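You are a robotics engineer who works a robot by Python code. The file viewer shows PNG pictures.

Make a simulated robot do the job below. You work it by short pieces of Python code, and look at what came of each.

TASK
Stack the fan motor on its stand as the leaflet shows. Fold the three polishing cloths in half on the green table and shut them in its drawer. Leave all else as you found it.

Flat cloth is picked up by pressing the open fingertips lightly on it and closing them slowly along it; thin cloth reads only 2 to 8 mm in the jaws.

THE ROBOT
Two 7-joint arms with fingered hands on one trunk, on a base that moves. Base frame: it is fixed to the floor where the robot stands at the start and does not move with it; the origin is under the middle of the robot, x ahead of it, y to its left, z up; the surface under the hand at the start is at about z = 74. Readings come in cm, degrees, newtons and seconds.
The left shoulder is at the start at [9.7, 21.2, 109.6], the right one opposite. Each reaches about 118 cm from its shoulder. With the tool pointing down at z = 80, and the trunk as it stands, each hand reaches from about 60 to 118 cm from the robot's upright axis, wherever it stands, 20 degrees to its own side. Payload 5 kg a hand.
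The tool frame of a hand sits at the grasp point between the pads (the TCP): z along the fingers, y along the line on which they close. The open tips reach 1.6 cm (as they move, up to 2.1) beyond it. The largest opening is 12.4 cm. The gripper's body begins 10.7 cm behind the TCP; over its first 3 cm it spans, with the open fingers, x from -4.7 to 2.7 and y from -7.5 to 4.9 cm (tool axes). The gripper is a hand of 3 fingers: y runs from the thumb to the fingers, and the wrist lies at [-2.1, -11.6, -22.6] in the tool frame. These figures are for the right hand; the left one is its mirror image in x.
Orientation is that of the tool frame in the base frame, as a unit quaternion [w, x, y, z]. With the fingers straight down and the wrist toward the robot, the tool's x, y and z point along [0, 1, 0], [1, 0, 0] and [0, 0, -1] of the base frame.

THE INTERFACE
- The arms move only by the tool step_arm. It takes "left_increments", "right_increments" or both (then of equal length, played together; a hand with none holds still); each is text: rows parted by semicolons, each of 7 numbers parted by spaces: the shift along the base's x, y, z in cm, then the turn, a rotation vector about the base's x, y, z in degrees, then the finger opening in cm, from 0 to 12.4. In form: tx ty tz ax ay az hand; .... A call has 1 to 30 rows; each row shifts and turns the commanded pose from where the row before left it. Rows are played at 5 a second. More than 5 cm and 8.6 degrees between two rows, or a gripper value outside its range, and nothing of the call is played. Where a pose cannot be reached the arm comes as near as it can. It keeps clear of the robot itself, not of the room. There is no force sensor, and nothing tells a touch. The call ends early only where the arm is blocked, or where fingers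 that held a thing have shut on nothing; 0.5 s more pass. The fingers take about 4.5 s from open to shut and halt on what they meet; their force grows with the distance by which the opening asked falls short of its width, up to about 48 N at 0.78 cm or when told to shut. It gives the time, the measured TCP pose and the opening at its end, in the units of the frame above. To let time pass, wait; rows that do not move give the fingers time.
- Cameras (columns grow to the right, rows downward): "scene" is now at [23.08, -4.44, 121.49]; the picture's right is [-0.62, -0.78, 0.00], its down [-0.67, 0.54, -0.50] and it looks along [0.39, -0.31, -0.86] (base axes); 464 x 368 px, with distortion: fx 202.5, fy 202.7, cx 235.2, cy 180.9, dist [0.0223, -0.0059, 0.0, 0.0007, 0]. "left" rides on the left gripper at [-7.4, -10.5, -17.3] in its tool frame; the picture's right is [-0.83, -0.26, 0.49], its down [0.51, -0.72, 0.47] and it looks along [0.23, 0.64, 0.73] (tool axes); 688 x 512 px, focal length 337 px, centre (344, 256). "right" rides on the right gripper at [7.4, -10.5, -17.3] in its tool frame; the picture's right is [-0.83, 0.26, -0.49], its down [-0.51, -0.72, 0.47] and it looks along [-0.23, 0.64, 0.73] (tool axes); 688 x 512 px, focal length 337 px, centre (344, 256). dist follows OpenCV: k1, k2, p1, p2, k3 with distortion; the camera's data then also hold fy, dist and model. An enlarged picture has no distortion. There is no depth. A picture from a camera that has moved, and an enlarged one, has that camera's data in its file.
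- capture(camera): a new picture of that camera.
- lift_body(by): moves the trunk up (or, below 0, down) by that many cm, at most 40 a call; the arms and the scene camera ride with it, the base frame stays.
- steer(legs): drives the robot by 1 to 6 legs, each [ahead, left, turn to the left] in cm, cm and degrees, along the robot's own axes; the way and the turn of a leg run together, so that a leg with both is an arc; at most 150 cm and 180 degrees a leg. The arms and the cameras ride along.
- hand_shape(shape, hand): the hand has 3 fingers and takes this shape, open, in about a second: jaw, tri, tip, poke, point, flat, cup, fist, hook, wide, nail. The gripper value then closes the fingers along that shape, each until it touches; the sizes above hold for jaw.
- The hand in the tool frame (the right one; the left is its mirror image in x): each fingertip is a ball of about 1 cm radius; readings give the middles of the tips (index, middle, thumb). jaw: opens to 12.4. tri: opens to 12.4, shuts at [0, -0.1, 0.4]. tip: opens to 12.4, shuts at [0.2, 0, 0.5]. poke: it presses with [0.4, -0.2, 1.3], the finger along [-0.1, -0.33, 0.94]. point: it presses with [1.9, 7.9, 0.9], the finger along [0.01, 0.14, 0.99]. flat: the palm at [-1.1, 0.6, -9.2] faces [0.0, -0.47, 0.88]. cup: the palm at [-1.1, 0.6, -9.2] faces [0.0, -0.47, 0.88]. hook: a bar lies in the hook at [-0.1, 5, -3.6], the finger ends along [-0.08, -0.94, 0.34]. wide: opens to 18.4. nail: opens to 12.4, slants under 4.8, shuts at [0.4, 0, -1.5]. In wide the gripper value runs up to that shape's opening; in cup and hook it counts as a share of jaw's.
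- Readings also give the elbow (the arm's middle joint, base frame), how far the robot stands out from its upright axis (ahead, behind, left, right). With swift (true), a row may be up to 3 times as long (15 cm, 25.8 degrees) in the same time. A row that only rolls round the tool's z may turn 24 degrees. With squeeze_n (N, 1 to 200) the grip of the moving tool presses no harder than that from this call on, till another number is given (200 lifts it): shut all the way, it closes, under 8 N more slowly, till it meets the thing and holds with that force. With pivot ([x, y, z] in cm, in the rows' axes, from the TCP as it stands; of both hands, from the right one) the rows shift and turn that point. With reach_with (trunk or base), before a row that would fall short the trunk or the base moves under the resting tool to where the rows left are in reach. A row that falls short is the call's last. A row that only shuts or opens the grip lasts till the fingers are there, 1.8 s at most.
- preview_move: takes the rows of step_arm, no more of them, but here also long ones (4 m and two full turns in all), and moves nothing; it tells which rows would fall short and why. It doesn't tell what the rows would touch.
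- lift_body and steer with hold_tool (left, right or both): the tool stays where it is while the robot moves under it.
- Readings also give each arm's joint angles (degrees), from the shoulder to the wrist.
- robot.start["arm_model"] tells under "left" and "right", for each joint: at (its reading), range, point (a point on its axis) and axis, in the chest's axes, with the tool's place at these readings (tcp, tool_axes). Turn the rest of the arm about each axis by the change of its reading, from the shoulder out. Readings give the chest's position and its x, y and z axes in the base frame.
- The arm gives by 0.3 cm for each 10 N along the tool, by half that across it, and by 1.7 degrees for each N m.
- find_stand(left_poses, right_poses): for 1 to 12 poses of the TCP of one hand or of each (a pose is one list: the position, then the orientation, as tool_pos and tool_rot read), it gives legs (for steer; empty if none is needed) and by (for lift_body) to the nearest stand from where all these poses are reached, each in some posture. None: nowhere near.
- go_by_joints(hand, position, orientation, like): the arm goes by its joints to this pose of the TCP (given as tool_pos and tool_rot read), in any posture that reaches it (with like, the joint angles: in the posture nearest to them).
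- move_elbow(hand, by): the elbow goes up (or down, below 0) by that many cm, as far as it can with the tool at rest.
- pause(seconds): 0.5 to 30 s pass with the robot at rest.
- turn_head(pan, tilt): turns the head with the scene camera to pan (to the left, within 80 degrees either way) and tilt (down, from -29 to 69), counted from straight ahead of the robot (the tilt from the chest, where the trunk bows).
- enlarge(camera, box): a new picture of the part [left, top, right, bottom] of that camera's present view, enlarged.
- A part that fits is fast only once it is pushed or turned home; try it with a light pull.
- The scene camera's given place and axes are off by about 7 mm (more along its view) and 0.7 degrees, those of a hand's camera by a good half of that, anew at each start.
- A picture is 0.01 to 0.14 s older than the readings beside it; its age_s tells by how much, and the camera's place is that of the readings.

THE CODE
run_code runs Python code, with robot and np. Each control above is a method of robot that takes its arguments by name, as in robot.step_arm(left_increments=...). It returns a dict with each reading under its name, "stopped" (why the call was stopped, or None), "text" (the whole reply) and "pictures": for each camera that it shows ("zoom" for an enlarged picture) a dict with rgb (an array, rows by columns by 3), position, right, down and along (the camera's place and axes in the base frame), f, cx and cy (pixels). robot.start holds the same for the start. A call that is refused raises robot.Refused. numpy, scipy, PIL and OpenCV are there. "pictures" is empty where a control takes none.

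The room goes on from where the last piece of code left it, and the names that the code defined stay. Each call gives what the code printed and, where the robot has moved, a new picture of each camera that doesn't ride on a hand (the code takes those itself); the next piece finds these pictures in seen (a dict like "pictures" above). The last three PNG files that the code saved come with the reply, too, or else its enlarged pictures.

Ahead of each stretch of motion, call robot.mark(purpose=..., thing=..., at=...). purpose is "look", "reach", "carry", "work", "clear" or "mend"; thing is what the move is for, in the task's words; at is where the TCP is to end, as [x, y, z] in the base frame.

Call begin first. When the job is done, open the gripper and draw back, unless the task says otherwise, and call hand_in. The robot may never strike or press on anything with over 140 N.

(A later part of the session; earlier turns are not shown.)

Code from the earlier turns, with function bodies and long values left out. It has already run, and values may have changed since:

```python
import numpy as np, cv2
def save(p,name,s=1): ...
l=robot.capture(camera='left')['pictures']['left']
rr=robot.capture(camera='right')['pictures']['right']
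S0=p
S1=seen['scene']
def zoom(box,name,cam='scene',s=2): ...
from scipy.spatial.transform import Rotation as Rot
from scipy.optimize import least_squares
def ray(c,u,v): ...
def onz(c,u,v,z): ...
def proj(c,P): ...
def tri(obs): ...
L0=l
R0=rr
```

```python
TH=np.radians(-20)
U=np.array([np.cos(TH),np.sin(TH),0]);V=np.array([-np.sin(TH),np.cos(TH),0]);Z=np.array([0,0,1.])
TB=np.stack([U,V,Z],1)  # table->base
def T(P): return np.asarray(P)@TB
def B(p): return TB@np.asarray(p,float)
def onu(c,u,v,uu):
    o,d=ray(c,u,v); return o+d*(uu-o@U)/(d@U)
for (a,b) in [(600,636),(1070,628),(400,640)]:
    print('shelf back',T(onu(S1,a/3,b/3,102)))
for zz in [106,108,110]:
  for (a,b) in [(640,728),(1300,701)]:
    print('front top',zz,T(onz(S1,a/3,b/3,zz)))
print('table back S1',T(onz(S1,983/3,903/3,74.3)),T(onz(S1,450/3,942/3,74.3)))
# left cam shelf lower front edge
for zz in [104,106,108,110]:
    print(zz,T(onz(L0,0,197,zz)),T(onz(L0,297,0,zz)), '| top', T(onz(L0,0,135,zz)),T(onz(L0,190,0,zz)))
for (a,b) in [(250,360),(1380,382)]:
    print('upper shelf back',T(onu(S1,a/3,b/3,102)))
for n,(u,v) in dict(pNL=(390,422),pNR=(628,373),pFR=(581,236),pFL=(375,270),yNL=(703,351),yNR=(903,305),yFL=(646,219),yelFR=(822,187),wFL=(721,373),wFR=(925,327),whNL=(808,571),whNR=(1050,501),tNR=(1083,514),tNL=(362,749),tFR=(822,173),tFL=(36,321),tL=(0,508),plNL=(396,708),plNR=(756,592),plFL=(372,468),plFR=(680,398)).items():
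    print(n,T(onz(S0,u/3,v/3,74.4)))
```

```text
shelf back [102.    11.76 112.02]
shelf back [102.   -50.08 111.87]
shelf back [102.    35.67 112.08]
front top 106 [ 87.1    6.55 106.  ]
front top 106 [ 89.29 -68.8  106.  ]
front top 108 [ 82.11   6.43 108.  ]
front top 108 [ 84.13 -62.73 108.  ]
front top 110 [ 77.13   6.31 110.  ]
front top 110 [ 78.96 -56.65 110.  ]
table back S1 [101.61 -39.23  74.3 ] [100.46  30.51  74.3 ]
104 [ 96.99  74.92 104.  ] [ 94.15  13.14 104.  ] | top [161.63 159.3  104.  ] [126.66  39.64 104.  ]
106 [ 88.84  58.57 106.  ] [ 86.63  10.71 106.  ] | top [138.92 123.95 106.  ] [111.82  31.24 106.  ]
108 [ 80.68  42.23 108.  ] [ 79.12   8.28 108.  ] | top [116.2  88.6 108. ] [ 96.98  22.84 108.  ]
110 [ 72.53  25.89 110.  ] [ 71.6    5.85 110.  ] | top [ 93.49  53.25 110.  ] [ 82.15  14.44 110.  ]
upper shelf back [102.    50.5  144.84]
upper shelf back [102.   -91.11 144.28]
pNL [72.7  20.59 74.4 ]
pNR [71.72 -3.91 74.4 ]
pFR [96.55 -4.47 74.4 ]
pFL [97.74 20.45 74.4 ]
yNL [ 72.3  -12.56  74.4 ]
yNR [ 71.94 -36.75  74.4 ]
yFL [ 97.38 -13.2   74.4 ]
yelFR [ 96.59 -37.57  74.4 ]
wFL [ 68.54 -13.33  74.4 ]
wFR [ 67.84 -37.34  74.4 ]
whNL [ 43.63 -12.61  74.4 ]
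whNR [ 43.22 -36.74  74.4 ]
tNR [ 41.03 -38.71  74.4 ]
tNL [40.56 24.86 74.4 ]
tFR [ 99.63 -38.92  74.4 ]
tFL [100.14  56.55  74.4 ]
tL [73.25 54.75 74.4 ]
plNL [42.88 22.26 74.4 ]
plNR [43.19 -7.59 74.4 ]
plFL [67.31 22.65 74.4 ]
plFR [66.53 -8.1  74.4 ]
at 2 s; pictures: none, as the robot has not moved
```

```python
AM=robot.start['arm_model']
def fk(hand,q,full=False):
    m=AM[hand]; R=np.eye(3); t=np.zeros(3); pts=[]
    for i in range(7):
        a=np.array(m['axis'][i]);a=a/np.linalg.norm(a); pnt=np.array(m['point'][i])
        pts.append(R@pnt+t)
        Ri=Rot.from_rotvec(a*np.radians(q[i]-m['at'][i])).as_matrix()
        t=R@(pnt-Ri@pnt)+t; R=R@Ri
    P=R@np.array(m['tcp'])+t; Rt=R@np.array(m['tool_axes']).T
    return (P,Rt,np.array(pts)) if full else (P,Rt)
st=robot.start
CH=np.array(st['chest position']);CA=np.array(st['chest axes']).T
for h in ['left','right']:
    P,Rt,pts=fk(h,st[h+'_joint angles'],True); print(CH+CA@P); print(CH+pts@CA.T)
def q2R(q): return Rot.from_quat([q[1],q[2],q[3],q[0]]).as_matrix()
def R2q(R):
    x,y,z,w=Rot.from_matrix(R).as_quat(); return [float(w),float(x),float(y),float(z)]
RD=np.array([[0,1,0],[1,0,0],[0,0,-1.]]).T
def Rz(d): return Rot.from_euler('z',d,degrees=True).as_matrix()
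def ik(hand,P,R,q0,ch=CH,ca=CA):
    Pc=ca.T@(P-ch);Rc=ca.T@R
    lo,hi=np.array(AM[hand]['range']).T
    def f(q):
        p,r=fk(hand,q)
        return np.r_[p-Pc,30*Rot.from_matrix(r@Rc.T).as_rotvec(),0.002*(q-q0)]
    s=least_squares(f,np.clip(q0,lo+2.1,hi-2.1),bounds=(lo+2,hi-2),max_nfev=60)
    return s.x,np.linalg.norm(s.fun[:6])
for n,(u,v,h) in dict(b2=(421,479,.7),red=(414,530,1),brass=(416,572,.7),wash=(423,619,.5),b1=(431,666,.7),rotor=(507,604,1.5),base=(566,577,.7),cap=(614,598,1.2),ring=(673,506,3),brown=(643,443,.5),cream=(528,493,.3)).items():
    print(n,T(onz(S0,u/3,v/3,75.2+h)))
```

```text
[ 68.3  -11.22  95.41]
[[  9.71  12.77 109.55]
 [  9.71  21.15 109.55]
 [ 23.07  26.32 110.44]
 [ 55.5   35.06 113.01]
 [ 58.34  20.88 114.88]
 [ 56.81  -8.95 118.  ]
 [ 60.11  -8.97 113.59]]
[ 47.25 -59.35  85.21]
[[  9.72 -12.82 109.55]
 [  9.72 -21.19 109.55]
 [  8.38 -31.22 119.74]
 [  7.7  -56.63 141.83]
 [ 17.42 -60.36 131.62]
 [ 35.54 -61.46 107.69]
 [ 38.88 -61.47 103.32]]
b2 [63.18 17.89 75.9 ]
red [57.53 18.91 76.2 ]
brass [53.46 19.23 75.9 ]
wash [49.03 19.16 75.7 ]
b1 [44.72 18.89 75.9 ]
rotor [47.64 12.33 76.7 ]
base [48.96  7.4  75.9 ]
cap [45.54  4.06 76.4 ]
ring [51.42 -2.87 78.2 ]
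brown [60.93 -2.65 75.7 ]
cream [58.81  8.91 75.5 ]
at 2 s; pictures: none, as the robot has not moved
```

```python
def chest_for(bu,bv,hd=-20):
    return B([bu,bv,0])+Rz(hd)@np.array([8.0,0,110.72]), Rz(hd)@CA
def Rtool(yaw,tilt=0):
    # yaw relative to table; tilt>0: fingers lean forward (wrist lower, toward robot)
    return Rz(-20+yaw)@Rot.from_euler('y',-tilt,degrees=True).as_matrix()@RD
rng=np.random.default_rng(0)
def best_ik(hand,P,R,ch,ca,n=4):
    lo,hi=np.array(AM[hand]['range']).T
    best=(-99,None)
    seeds=[np.array(st['left_joint angles']),np.array(st['right_joint angles']),np.array([80,60,-60,110,60,-30,80.]),np.array([60,60,-60,110,90,0,0.])]
    for q0 in seeds[:n]:
        q,e=ik(hand,P,R,q0,ch,ca)
        m=min((q-lo).min(),(hi-q).min())
        if e>0.1: m=-e
        if m>best[0]: best=(m,q)
    return best
import time
t0=time.time()
for hand,bv in [('left',0),('right',10)]:
  for bu in [0,-10,-20]:
    ch,ca=chest_for(bu,bv)
    out=[]
    for yaw in [-90,-60,-30,0,30,60,90]:
        m,q=best_ik(hand,B([46,12,77]),Rtool(yaw),ch,ca,n=3)
        out.append(round(m,1))
    print(hand,bu,out)
print(time.time()-t0)
```

```text
left 0 [np.float64(6.1), np.float64(-2.3), np.float64(-6.3), np.float64(-7.8), np.float64(-5.5), np.float64(-1.3), np.float64(-9.2)]
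left -10 [np.float64(19.9), np.float64(11.4), np.float64(4.5), np.float64(2.0), np.float64(4.8), np.float64(2.0), np.float64(-4.6)]
left -20 [np.float64(35.1), np.float64(25.7), np.float64(18.3), np.float64(15.3), np.float64(14.2), np.float64(2.0), np.float64(2.0)]
right 0 [np.float64(-4.8), np.float64(-3.6), np.float64(2.0), np.float64(-2.4), np.float64(-3.3), np.float64(-0.7), np.float64(8.2)]
right -10 [np.float64(-7.4), np.float64(2.0), np.float64(2.0), np.float64(8.8), np.float64(8.6), np.float64(13.6), np.float64(21.8)]
right -20 [np.float64(-2.1), np.float64(2.0), np.float64(7.5), np.float64(21.3), np.float64(21.8), np.float64(27.7), np.float64(36.9)]
5.023009538650513
at 2 s; pictures: none, as the robot has not moved
```

```python
for n,(u,v) in dict(benchleg=(1075,450),wallL1=(130,730),wallL2=(90,1100),corner=(143,658),wallback=(1012,412),tlegL=(570,805),tlegR=(853,703)).items():
    print(n,T(onz(S0,u/3,v/3,0)))
robot.mark(purpose='look',thing='the floor behind, before stepping back',at=[68.3,-11.2,95.5])
r=robot.turn_head(pan=-80,tilt=40)
S2=robot.capture(camera='scene')['pictures']['scene']; save(S2,'a.png',3)
```

```text
benchleg [  86.08 -115.59    0.  ]
wallL1 [ 86.21 100.27   0.  ]
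wallL2 [28.69 98.78  0.  ]
corner [101.33  99.67   0.  ]
wallback [ 102.11 -107.81   -0.  ]
tlegL [45.31 22.65  0.  ]
tlegR [ 45.69 -35.     0.  ]
at 3 s; pictures: scene, a.png
```

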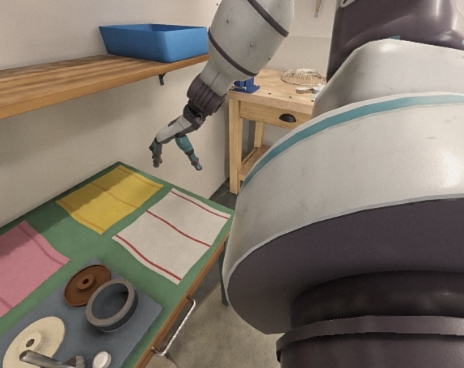

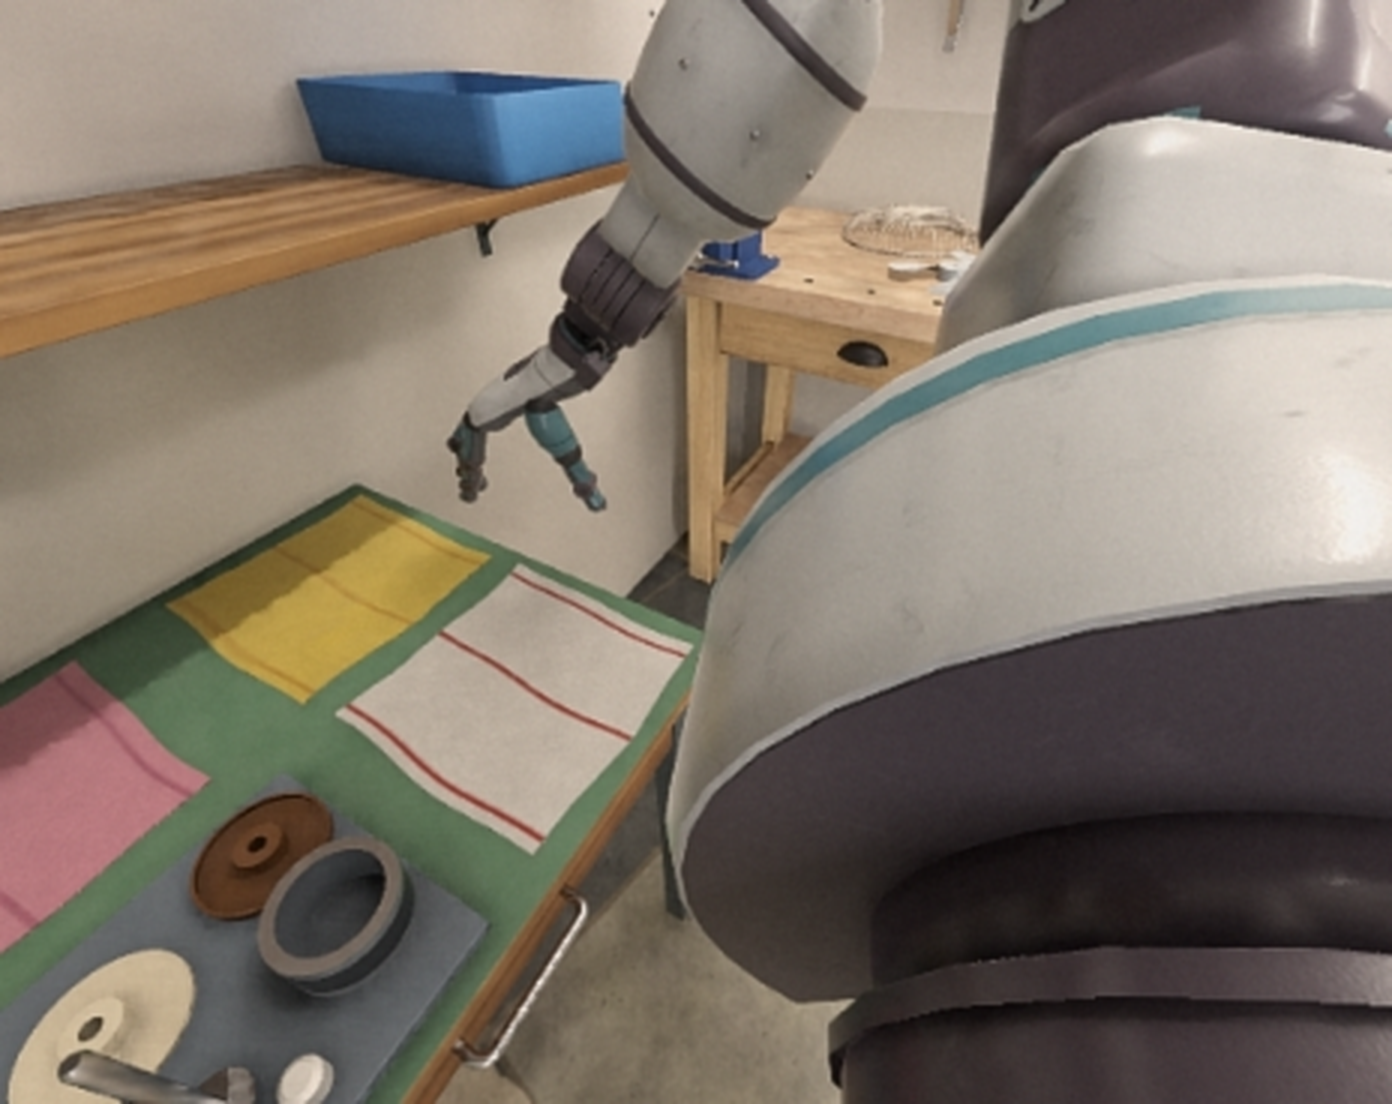

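```python
Z2a=zoom([0,290,78,368],'a.png'); Z2b=zoom([58,255,148,340],'a.png'); Z2c=zoom([125,280,215,368],'a.png')
robot.mark(purpose='look',thing='the motor parts on the stand',at=[68.3,-11.2,95.5])
r=robot.turn_head(pan=0,tilt=48)
S3=robot.capture(camera='scene')['pictures']['scene']; save(S3,'a.png',2)
def zoomP(P,half=38,name=None,cam='scene',s=2,c=None):
    if c is None: c=robot.capture(camera=cam)['pictures'][cam]
    H,W=c['rgb'].shape[:2]
    u,v=proj(c,P)[0]; hw=half; hh=half*H/W
    u=np.clip(u,hw,W-hw);v=np.clip(v,hh,H-hh)
    z=robot.enlarge(camera=cam,box=[int(round(u-hw)),int(round(v-hh)),int(round(u+hw)),int(round(v+hh))])['pictures']['zoom']
    if name: save(z,name,s)
    return z
Z3=zoomP(B([54,7.5,77]),80,'b.png',s=3,c=S3)
```

```text
at 5 s; pictures: scene, a.png, b.png
```

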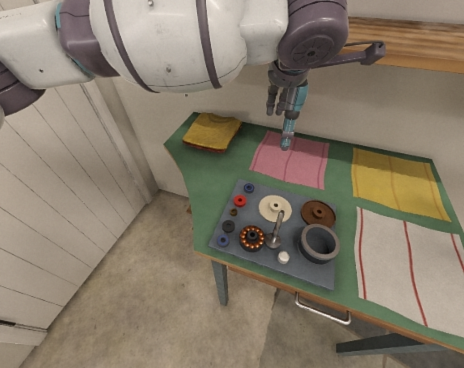

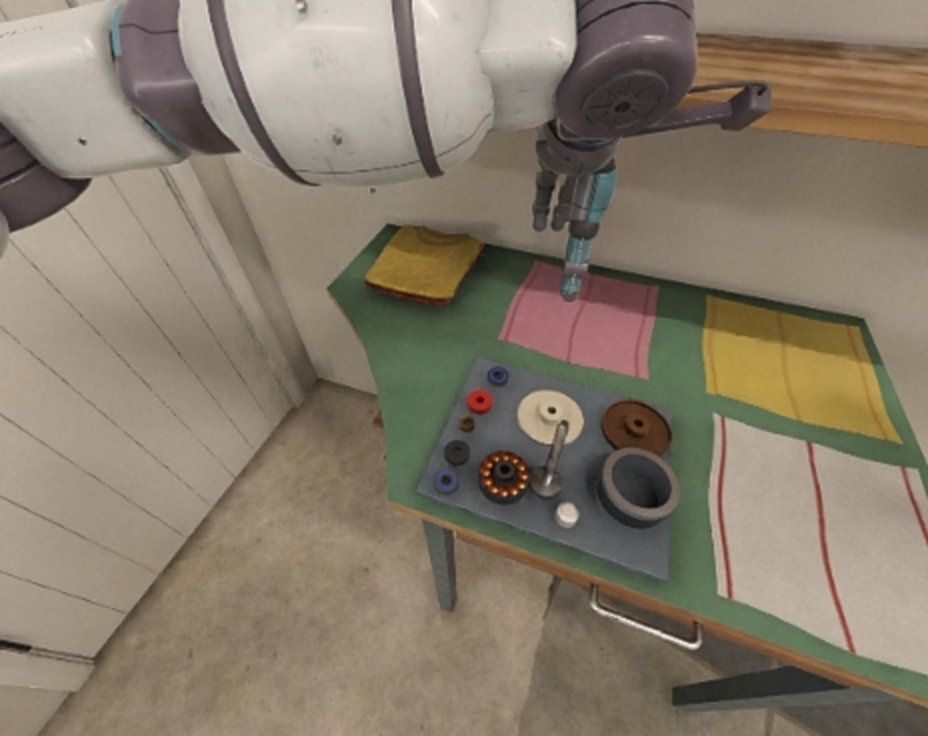

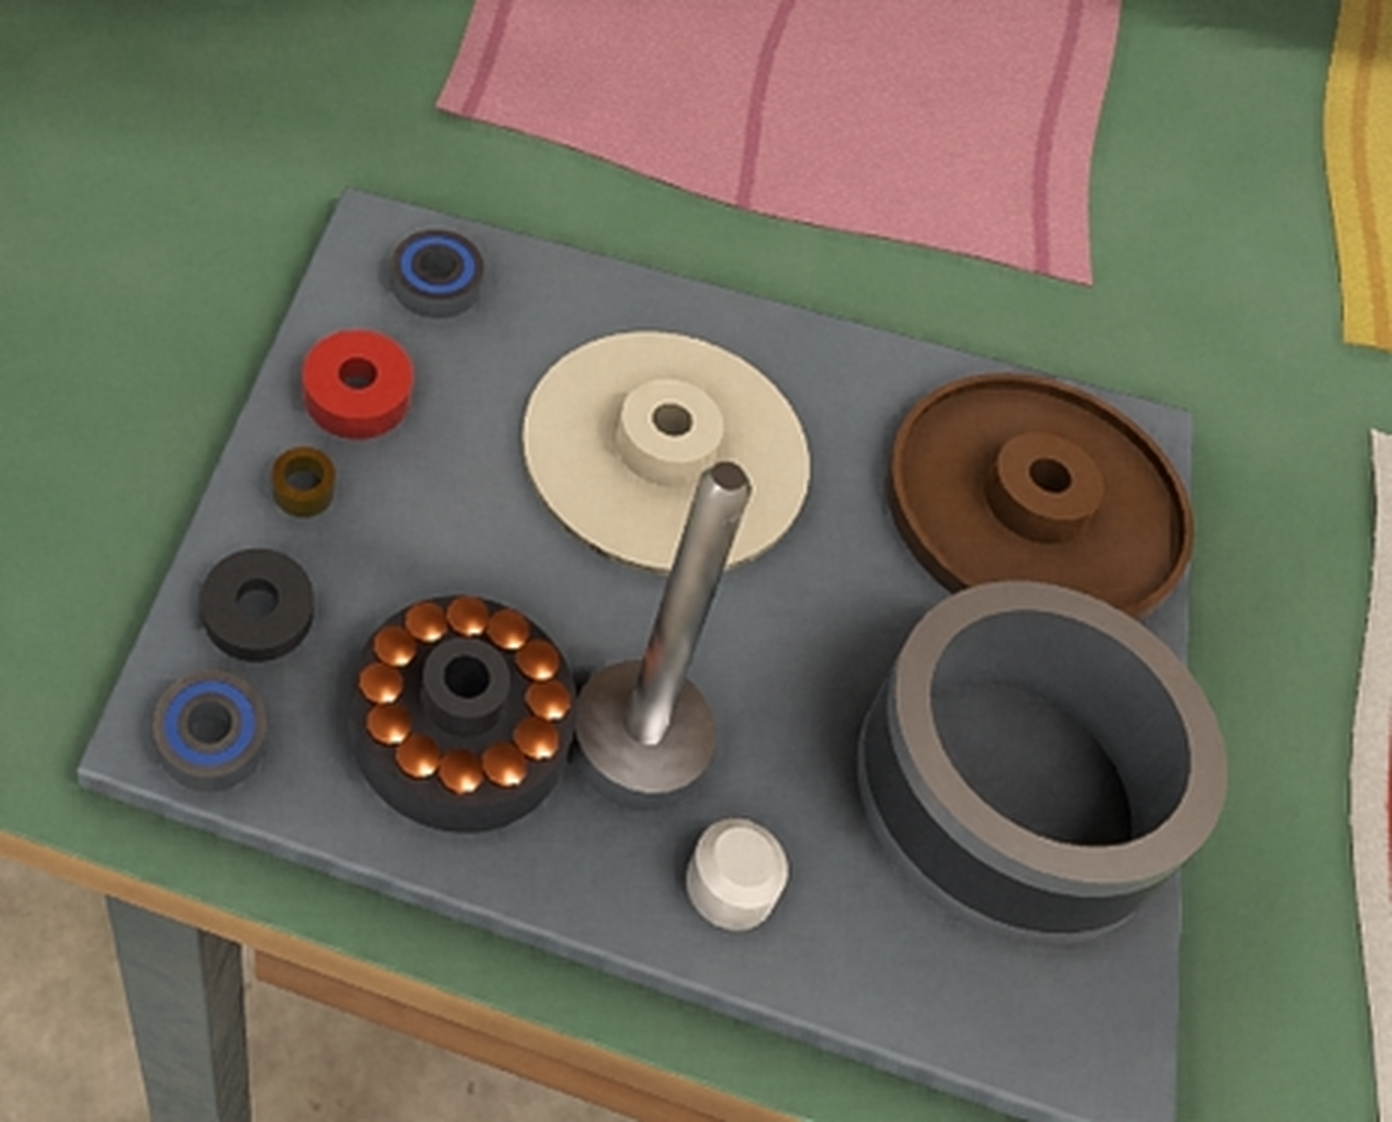

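```python
ZZ={}
ZZ['l1']=zoomP(B([47,15.5,76]),39,'a.png',s=3,c=S3)
ZZ['l2']=zoomP(B([59,14,76]),39,'b.png',s=3,c=S3)
ZZ['r1']=zoomP(B([51,2,78]),42,'c.png',s=3,c=S3)
ZZ['r2']=zoomP(B([59,1,77]),39,None,s=3,c=S3)
for k in ZZ: print(k,{a:b for a,b in ZZ[k].items() if a!='rgb'},ZZ[k]['rgb'].shape)
```

```text
l1 {'position': array([ 25.95,   0.01, 123.09]), 'right': array([ 0., -1.,  0.]), 'down': array([-0.74, -0.  , -0.67]), 'along': array([ 0.67,  0.  , -0.74]), 'f': 1207.0, 'cx': 197.5, 'cy': -145.9, 'age_s': 0.04} (374, 464, 3)
l2 {'position': array([ 25.95,   0.01, 123.09]), 'right': array([ 0., -1.,  0.]), 'down': array([-0.74, -0.  , -0.67]), 'along': array([ 0.67,  0.  , -0.74]), 'f': 1207.0, 'cx': 84.6, 'cy': 61.5, 'age_s': 0.04} (374, 464, 3)
r1 {'position': array([ 25.95,   0.01, 123.09]), 'right': array([ 0., -1.,  0.]), 'down': array([-0.74, -0.  , -0.67]), 'along': array([ 0.67,  0.  , -0.74]), 'f': 1126.4, 'cx': -126.2, 'cy': -120.6, 'age_s': 0.04} (374, 464, 3)
r2 {'position': array([ 25.95,   0.01, 123.09]), 'right': array([ 0., -1.,  0.]), 'down': array([-0.74, -0.  , -0.67]), 'along': array([ 0.67,  0.  , -0.74]), 'f': 1215.7, 'cx': -202.5, 'cy': -5.3, 'age_s': 0.04} (374, 464, 3)
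at 5 s; pictures: a.png, b.png, c.png
```

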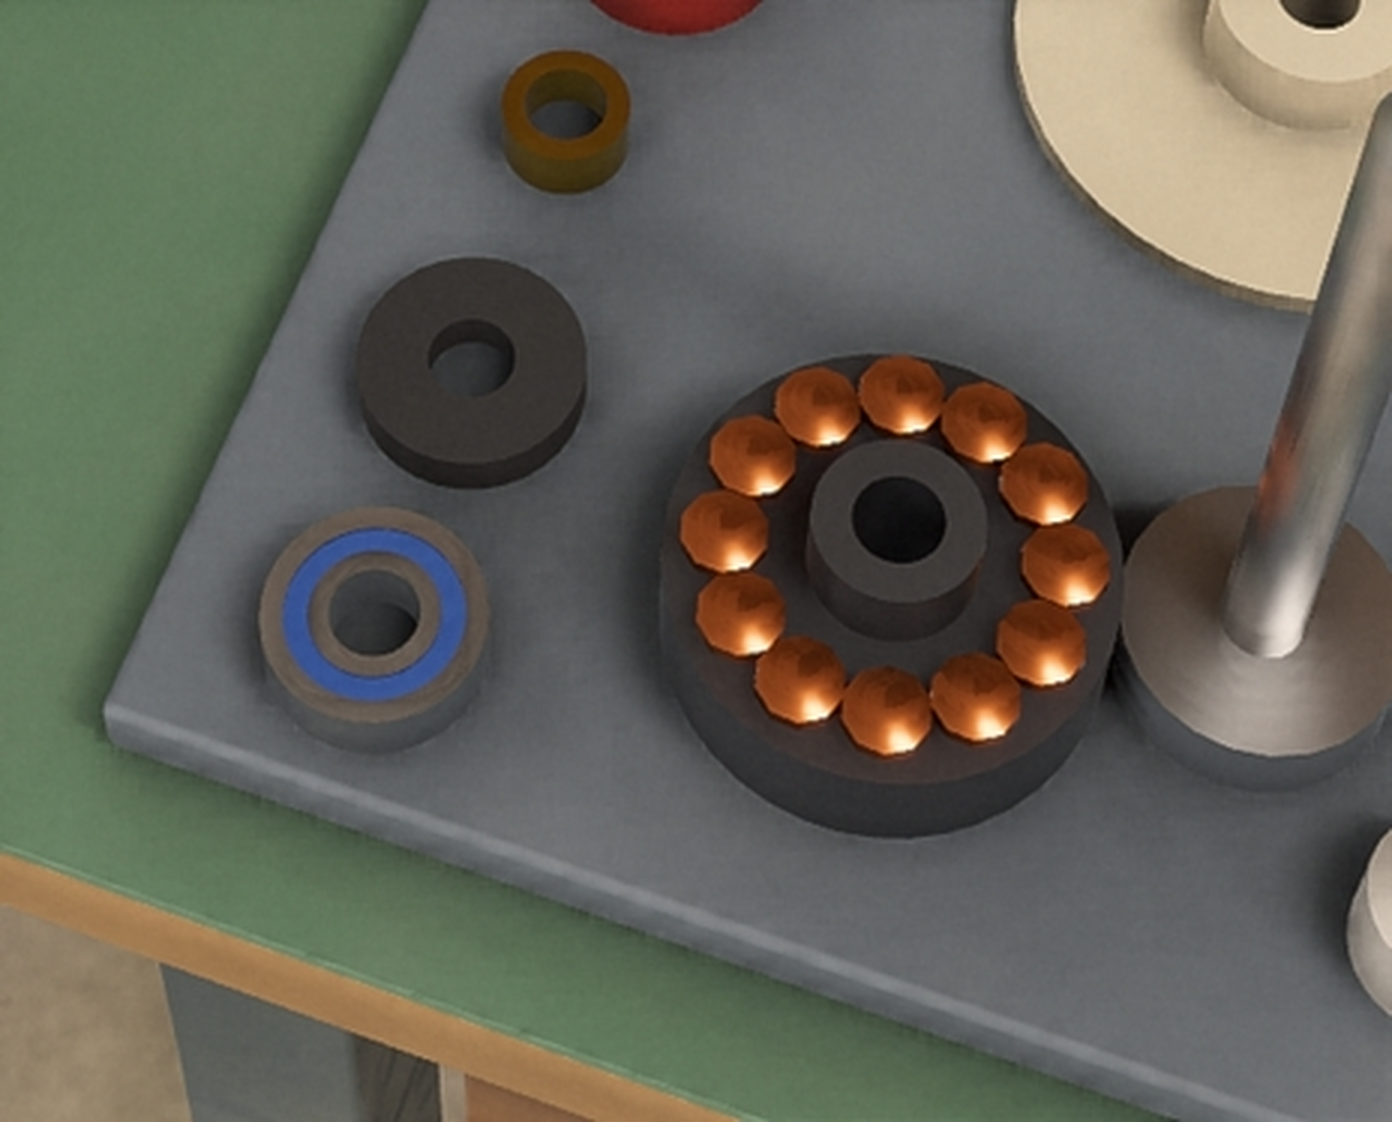

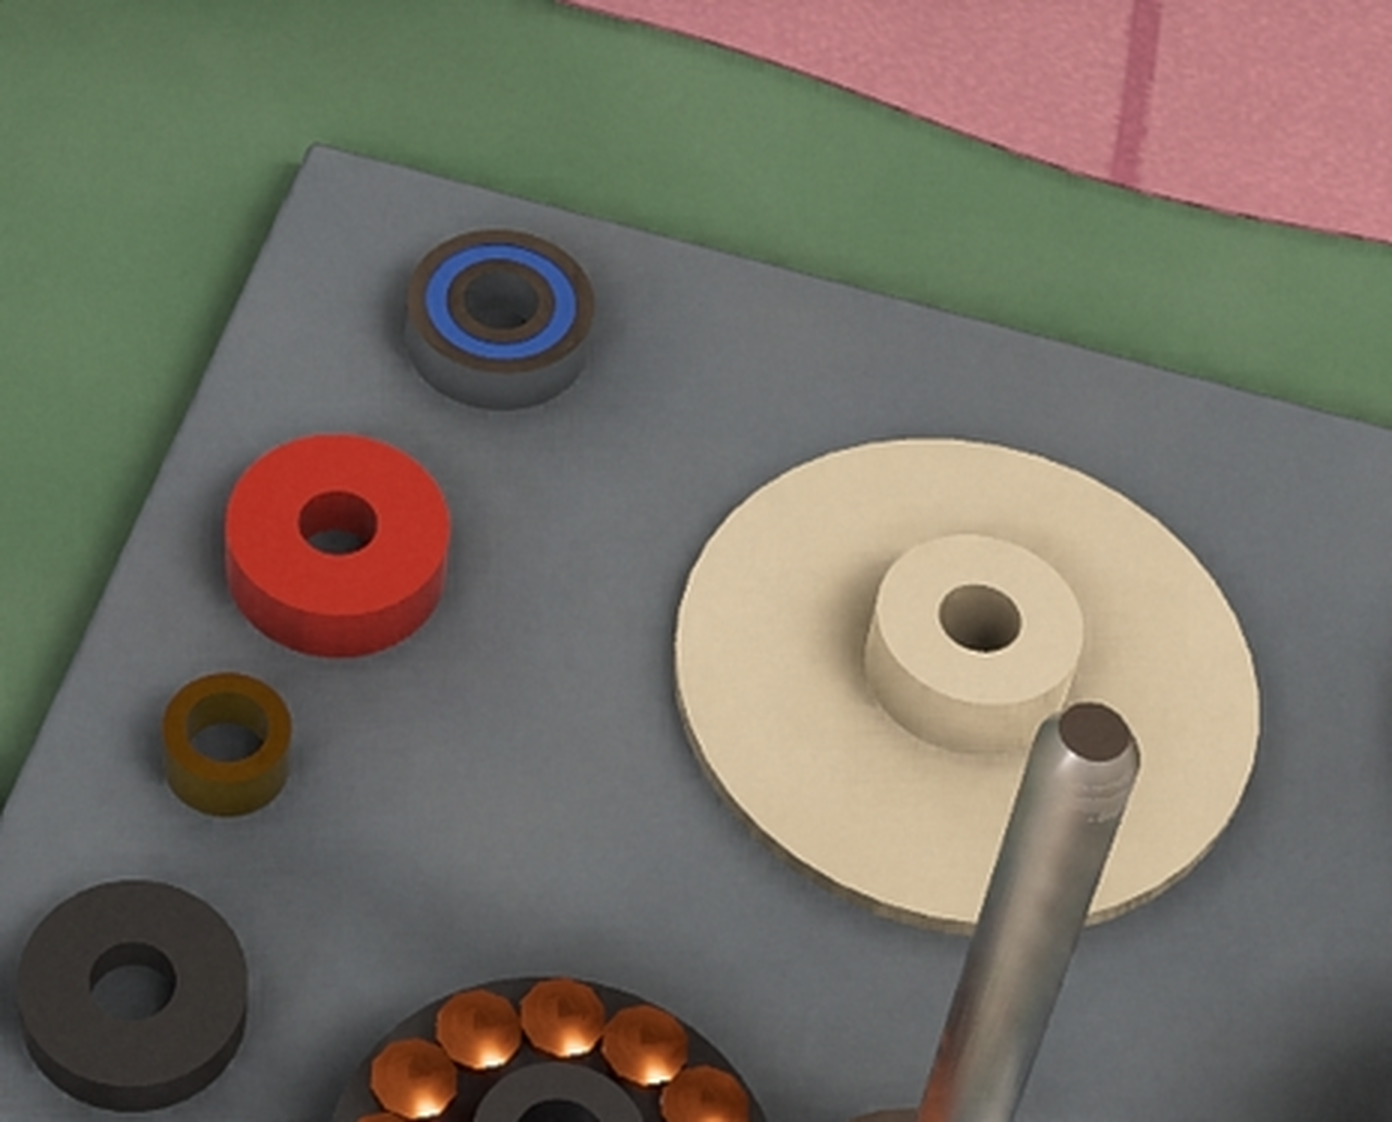

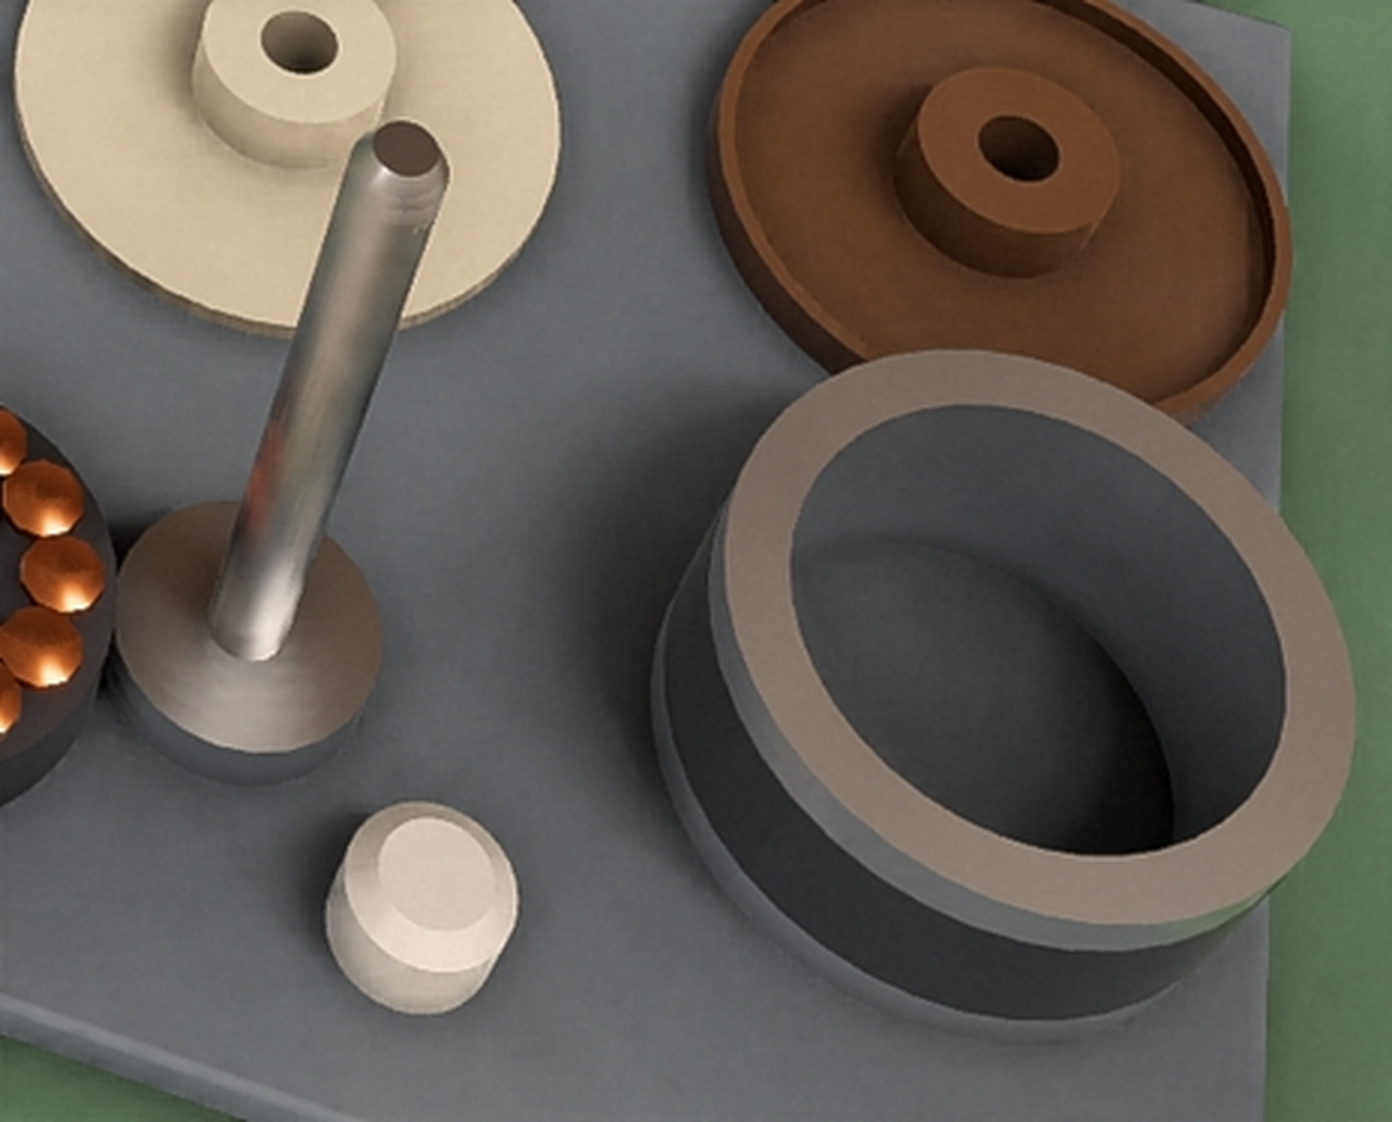

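```python
ZT=75.2
def fitcyl(c,top,bot,zb,s=3):
    top=np.array(top)/s; bot=np.array(bot)/s
    def f(x):
        cu,cv_,r,h=x; res=[]
        for u,v in top: res.append(np.linalg.norm(T(onz(c,u,v,zb+h))[:2]-[cu,cv_])-r)
        for u,v in bot: res.append(np.linalg.norm(T(onz(c,u,v,zb))[:2]-[cu,cv_])-r)
        return res
    m=T(onz(c,*top.mean(0),zb+1))
    s_=least_squares(f,[m[0],m[1],1.5,1]); return s_.x,round(float(np.abs(s_.fun).max()),3)
def fitc(c,pts,z,s=3):
    P=np.array([T(onz(c,u/s,v/s,z))[:2] for u,v in pts])
    s_=least_squares(lambda x:np.linalg.norm(P-x[:2],axis=1)-x[2],[*P.mean(0),1]); return s_.x
c=ZZ['l1']
w=fitcyl(c,[(473,257),(359,360),(587,360),(473,462)],[(470,489)],ZT);print('washer',w, fitc(c,[(472,319),(429,358),(515,358),(472,396)],ZT+w[0][3]))
w=fitcyl(c,[(375,507),(260,614),(489,614),(375,722)],[(375,752)],ZT);print('b1',w, fitc(c,[(374,569),(329,613),(420,613),(374,656)],ZT+w[0][3]))
w=fitcyl(c,[(566,50),(502,105),(631,105),(566,159)],[(565,193)],ZT);print('brass',w, fitc(c,[(566,70),(526,104),(607,104),(566,139)],ZT+w[0][3]))
w=fitcyl(c,[(895,353),(661,565),(1124,565),(895,783)],[(893,838)],ZT);print('rotor',w)
hr=w[0][3]
w=fitcyl(c,[(898,440),(810,520),(987,520),(898,601)],[(895,638)],ZT+hr);print('rotor hub',w, fitc(c,[(899,477),(852,520),(946,520),(899,563)],ZT+hr+w[0][3]))
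c=ZZ['l2']
w=fitcyl(c,[(500,229),(407,300),(595,302),(502,372)],[(500,409)],ZT);print('b2',w)
w=fitcyl(c,[(338,434),(226,523),(450,525),(338,615)],[(338,657)],ZT);print('red',w,fitc(c,[(338,491),(299,523),(378,523),(338,555)],ZT+w[0][3]))
w=fitcyl(c,[(935,438),(676,645),(1260,710),(970,920),(800,850)],[(970,933),(800,864)],ZT);print('cream',w)
hr=w[0][3]
w=fitcyl(c,[(970,534),(876,610),(1084,628),(988,703)],[(975,752)],ZT+hr);print('cream hub',w)
c=ZZ['r1']
w=fitcyl(c,[(235,501),(118,610),(382,640),(262,752)],[(255,785)],ZT);print('foot',w); foot=w[0]
w=fitcyl(c,[(960,349),(725,565),(1355,715),(1115,924)],[(1050,1042),(651,690)],ZT);print('ring',w,fitc(c,[(975,404),(791,565),(1287,685),(1105,856)],ZT+w[0][3]))
w=fitcyl(c,[(415,801),(343,878),(519,897),(445,972)],[(425,1015)],ZT);print('cap',w)
w=fitcyl(c,[(718,110),(1293,255),(760,268),(1200,408),(860,360),(1200,75)],[(709,160),(830,372)],ZT);print('brown',w)
w=fitcyl(c,[(995,66),(918,133),(1120,168),(1040,232)],[(1020,277)],ZT+.35);print('brown hub',w)
o,d=ray(c,405/3,148/3)
s_=least_squares(lambda z:T(onz(c,405/3,148/3,z[0]))[:2]-foot[:2],[85]);print('tip',s_.x,s_.fun)
print('tip r',fitc(c,[(402,120),(372,146),(438,151),(409,177)],s_.x[0]))
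print('shaft r',fitc(c,[(211,612),(255,660),(290,640),(225,648)],ZT+foot[3]))
```

```text
washer (array([48.9 , 19.69,  1.67,  0.82]), 0.009) [48.89 19.71  0.63]
b1 (array([44.67, 19.5 ,  1.58,  0.96]), 0.002) [44.67 19.5   0.64]
brass (array([53.39, 19.91,  0.99,  0.96]), 0.001) [53.39 19.9   0.63]
rotor (array([47.48, 12.94,  3.18,  1.78]), 0.003)
rotor hub (array([47.52, 12.93,  1.19,  1.08]), 0.006) [47.51 12.92  0.63]
b2 (array([63.  , 18.53,  1.59,  0.98]), 0.003)
red (array([57.5 , 19.54,  1.8 ,  1.16]), 0.003) [57.5  19.53  0.63]
cream (array([58.83,  9.47,  4.55,  0.35]), 0.06)
cream hub (array([58.82,  9.48,  1.59,  1.34]), 0.003)
foot (array([48.7 ,  7.91,  1.95,  1.18]), 0.021)
ring (array([50.8 , -2.13,  4.18,  4.37]), 0.027) [50.8  -2.15  3.29]
cap (array([45.56,  4.7 ,  1.2 ,  1.59]), 0.005)
brown (array([60.71, -1.94,  4.54,  0.67]), 0.055)
brown hub (array([60.75, -1.91,  1.59,  1.36]), 0.008)
tip [89.02] [-0.01 -0.11]
tip r [48.69  7.8   0.4 ]
shaft r [48.73  7.89  0.6 ]
at 5 s; pictures: none, as the robot has not moved
```

```python
for bu in [-14,-18,-22]:
  ch,ca=chest_for(bu,5)
  print(bu)
  for hand,P,yaw in [('left',[48.9,19.7,77],-50),('left',[44.7,19.5,77],-105),('left',[47.5,12.9,78],10),('left',[48.7,7.9,92],-90),('left',[48.7,7.9,79],-90),('left',[63,18.5,77],-90),('right',[45.5,4.7,77],40),('right',[60.7,-2,77],90),('right',[50.8,-2,78],45),('right',[48.7,7.9,94],90),('right',[48.7,7.9,80],90),('right',[58.8,9.5,77],90)]:
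    m,q=best_ik(hand,B(P),Rtool(yaw),ch,ca,n=3)
    print('  ',hand,P,yaw,round(m,1),q.round(0))
```

```text
-14
   left [48.9, 19.7, 77] -50 18.6 [ 97.  62. -70. 125.  68. -57.  13.]
   left [44.7, 19.5, 77] -105 28.4 [ 92.  55. -61. 116. 102. -74. -53.]
   left [47.5, 12.9, 78] 10 10.7 [ 101.   43.  -77.  133.   36. -101.   90.]
   left [48.7, 7.9, 92] -90 29.4 [104.  41. -57. 115.  96. -79. -22.]
   left [48.7, 7.9, 79] -90 30.0 [100.  45. -69. 114.  91. -66. -27.]
   left [63, 18.5, 77] -90 41.8 [100.  43. -64.  90. 100. -73. -51.]
   right [45.5, 4.7, 77] 40 13.4 [117.  46. -95. 131.  49. -61.  55.]
   right [60.7, -2, 77] 90 43.1 [ 99.  39. -64.  94.  95. -72. -44.]
   right [50.8, -2, 78] 45 19.8 [117.  53. -92. 124.  61. -53.  34.]
   right [48.7, 7.9, 94] 90 31.3 [107.  35. -58. 113.  94. -79. -16.]
   right [48.7, 7.9, 80] 90 31.3 [103.  39. -70. 113.  88. -66. -22.]
   right [58.8, 9.5, 77] 90 45.7 [101.  30. -67.  95.  89. -69. -34.]
-18
   left [48.9, 19.7, 77] -50 24.4 [ 98.  59. -70. 120.  70. -57.   9.]
   left [44.7, 19.5, 77] -105 34.7 [ 93.  52. -60. 109. 102. -77. -55.]
   left [47.5, 12.9, 78] 10 16.0 [102.  43. -77. 128.  37. -98.  87.]
   left [48.7, 7.9, 92] -90 35.8 [106.  40. -58. 108.  97. -79. -26.]
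   left [48.7, 7.9, 79] -90 36.3 [ 99.  42. -66. 108.  92. -69. -31.]
   left [63, 18.5, 77] -90 39.7 [101.  39. -63.  82. 100. -75. -55.]
   right [45.5, 4.7, 77] 40 18.9 [117.  45. -94. 125.  52. -59.  50.]
   right [60.7, -2, 77] 90 40.5 [ 99.  35. -62.  87.  95. -75. -48.]
   right [50.8, -2, 78] 45 25.7 [116.  51. -90. 118.  64. -53.  29.]
   right [48.7, 7.9, 94] 90 35.9 [109.  33. -60. 106.  95. -79. -21.]
   right [48.7, 7.9, 80] 90 37.6 [102.  36. -68. 106.  89. -69. -26.]
   right [58.8, 9.5, 77] 90 43.7 [101.  27. -65.  88.  89. -71. -38.]
-22
   left [48.9, 19.7, 77] -50 30.4 [ 99.  56. -70. 114.  73. -57.   5.]
   left [44.7, 19.5, 77] -105 33.9 [ 92.  48. -57. 103. 101. -81. -58.]
   left [47.5, 12.9, 78] 10 21.6 [118.  42. -93. 122.  43. -87.  93.]
   left [48.7, 7.9, 92] -90 34.3 [106.  37. -57. 102.  97. -81. -30.]
   left [48.7, 7.9, 79] -90 42.9 [ 99.  39. -64. 101.  92. -71. -35.]
   left [63, 18.5, 77] -90 36.1 [102.  34. -60.  73.  98. -79. -59.]
   right [45.5, 4.7, 77] 40 24.6 [117.  43. -93. 119.  55. -57.  45.]
   right [60.7, -2, 77] 90 39.0 [101.  32. -61.  78.  95. -76. -52.]
   right [50.8, -2, 78] 45 31.8 [115.  49. -88. 112.  67. -52.  24.]
   right [48.7, 7.9, 94] 90 34.6 [109.  31. -59. 100.  95. -80. -25.]
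   right [48.7, 7.9, 80] 90 44.2 [101.  33. -66. 100.  90. -71. -31.]
   right [58.8, 9.5, 77] 90 42.1 [102.  24. -64.  80.  90. -73. -43.]
at 5 s; pictures: none, as the robot has not moved
```

```python
robot.mark(purpose='reach',thing='the fan motor parts (stand square to the table)',at=[45.1,-23.0,95.5])
r=robot.steer(legs=[[-17,8,-20]])
print(r['text'])
def cap(cam): return robot.capture(camera=cam)['pictures'][cam]
S4=cap('scene');L4=cap('left');R4=cap('right')
save(S4,'a.png',2);save(L4,'b.png',2);save(R4,'c.png',2)
print(T([*r['robot x, y, heading'][:2],0]),T(r['left_tool_pos']),T(r['right_tool_pos']))
```

```text
t: 7.4
left_tool_pos: [45.68, -22.62, 95.4]
left_tool_rot: [-0.001, 0.818, 0.576, -0.004]
left_finger_gap: 12.38
left_shape: jaw
left_fingertips: [[-0.91, 7.1, 0.43], [1.64, 7.23, 0.52], [0.02, -7.24, 0.19]]
left_joint angles: [129.5, 21.1, -83.3, 113.5, 59.5, -96.2, 88.7]
left_elbow: [48.9, 25.3, 113.01]
right_tool_pos: [9.8, -61.0, 85.15]
right_tool_rot: [0.003, 0.817, 0.577, 0.001]
right_finger_gap: 12.38
right_shape: jaw
right_fingertips: [[0.83, 7.09, 0.41], [-1.61, 7.27, 0.51], [0.06, -7.22, 0.17]]
right_joint angles: [43.2, 135.7, -52.0, 126.6, 31.6, 2.0, 84.6]
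right_elbow: [-26.6, -45.22, 141.79]
trunk travel left (down, up): [-28.5, 27.9]
robot x, y, heading: [-15.08, 10.69, -19.4]
stands out: [78.0, 30.0, 42.0, 69.0]
chest position: [-7.4, 8.0, 110.71]
chest axes: [[0.7655, -0.2696, -0.5842], [0.3323, 0.9432, 0.0002], [0.5509, -0.1943, 0.8116]]
head pan, tilt: [0.1, 48.0]
[-17.83   4.89   0.  ] [50.66 -5.63 95.4 ] [ 30.07 -53.97  85.15]
at 7 s; pictures: scene, a.png, b.png, c.png
```

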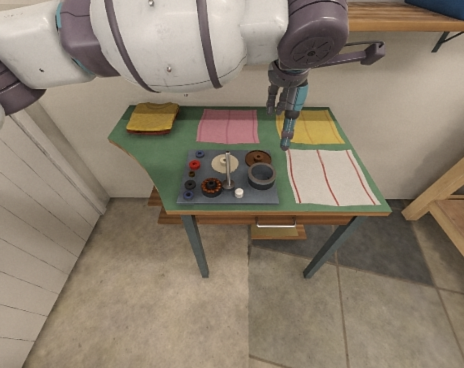

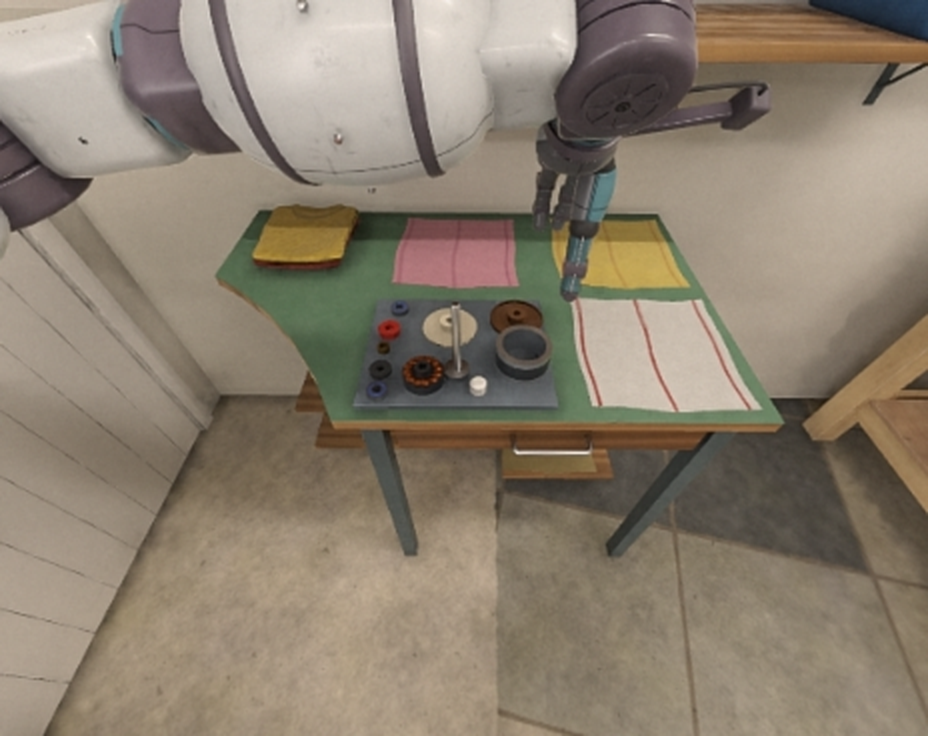

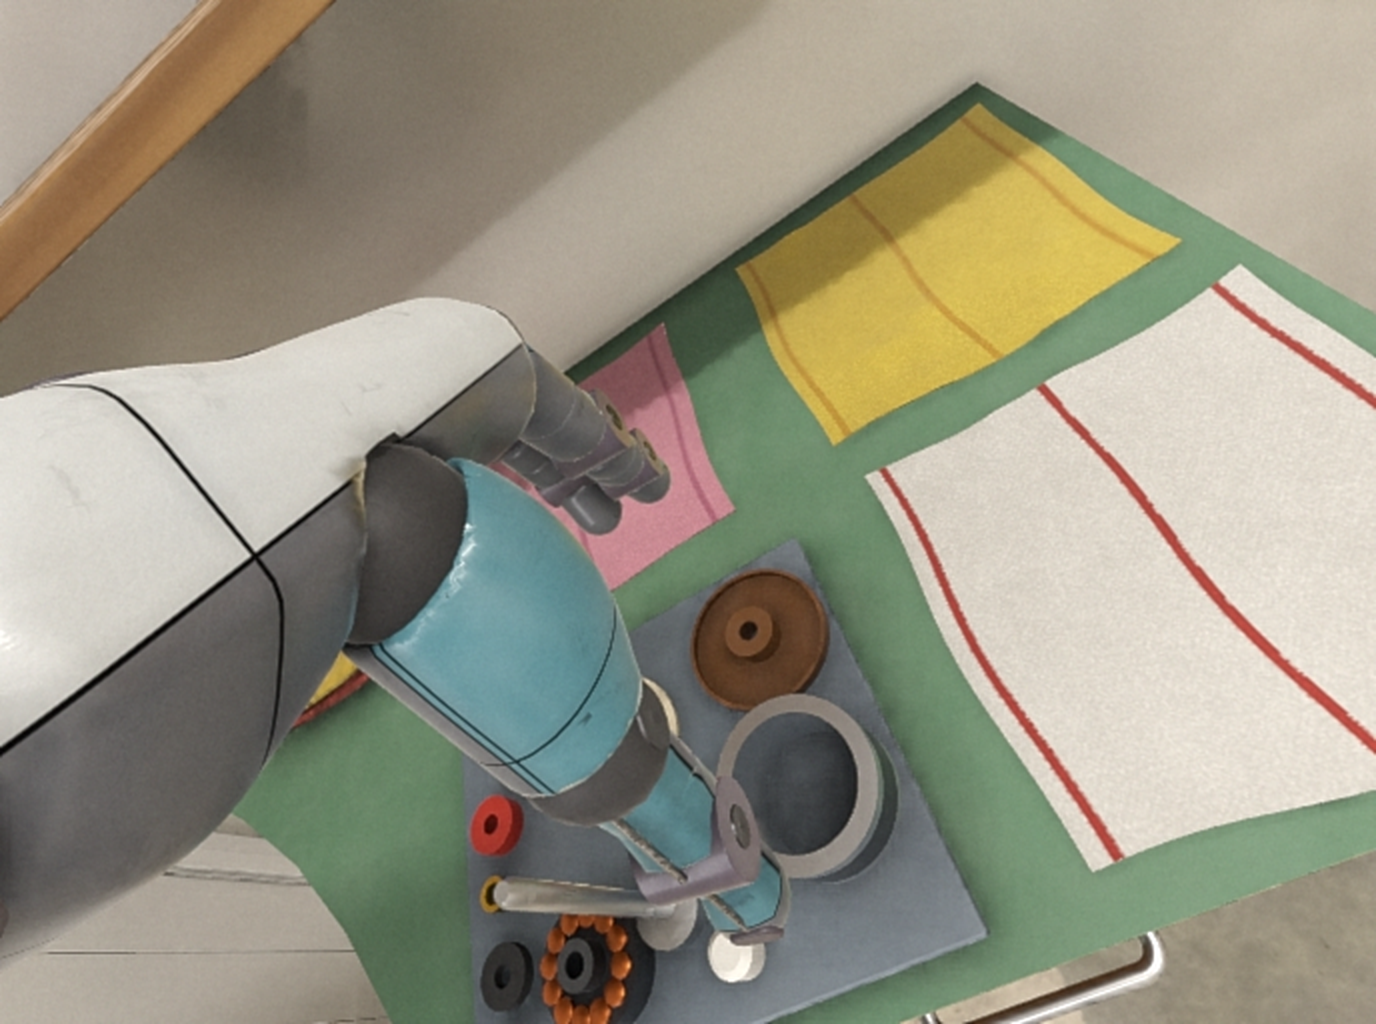

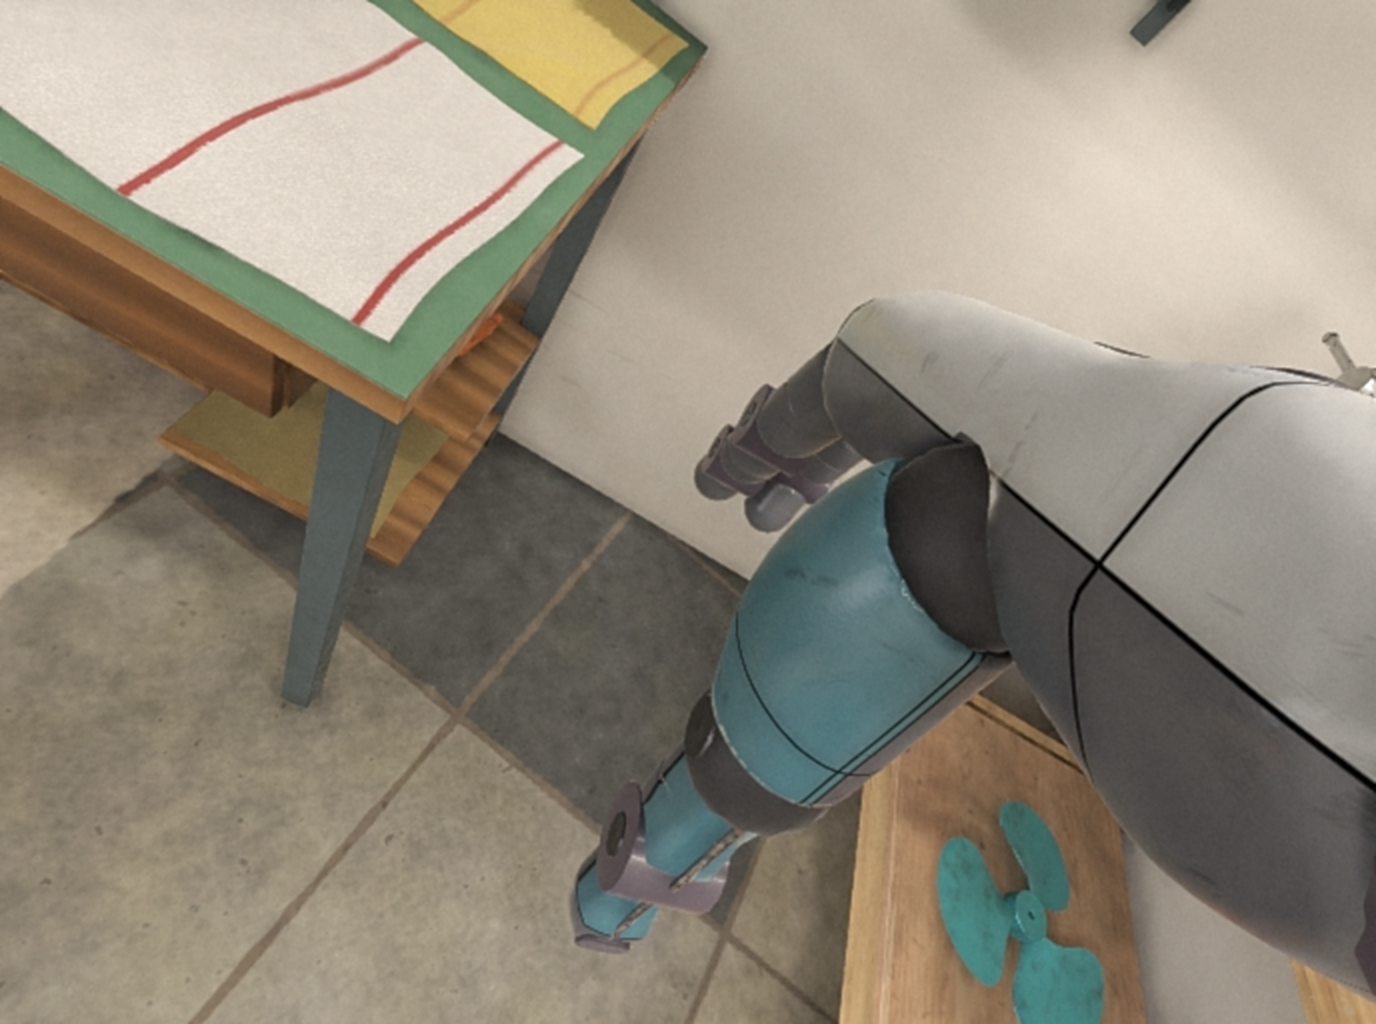

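```python
Z4a=zoomP(B([52,14,78]),39,'a.png',s=3,c=S4)
Z4b=zoomP(B([52,2,78]),39,'b.png',s=3,c=S4)
Z4c=zoom([225,200,325,260],'c.png')
```

```text
at 7 s; pictures: a.png, b.png, c.png
```

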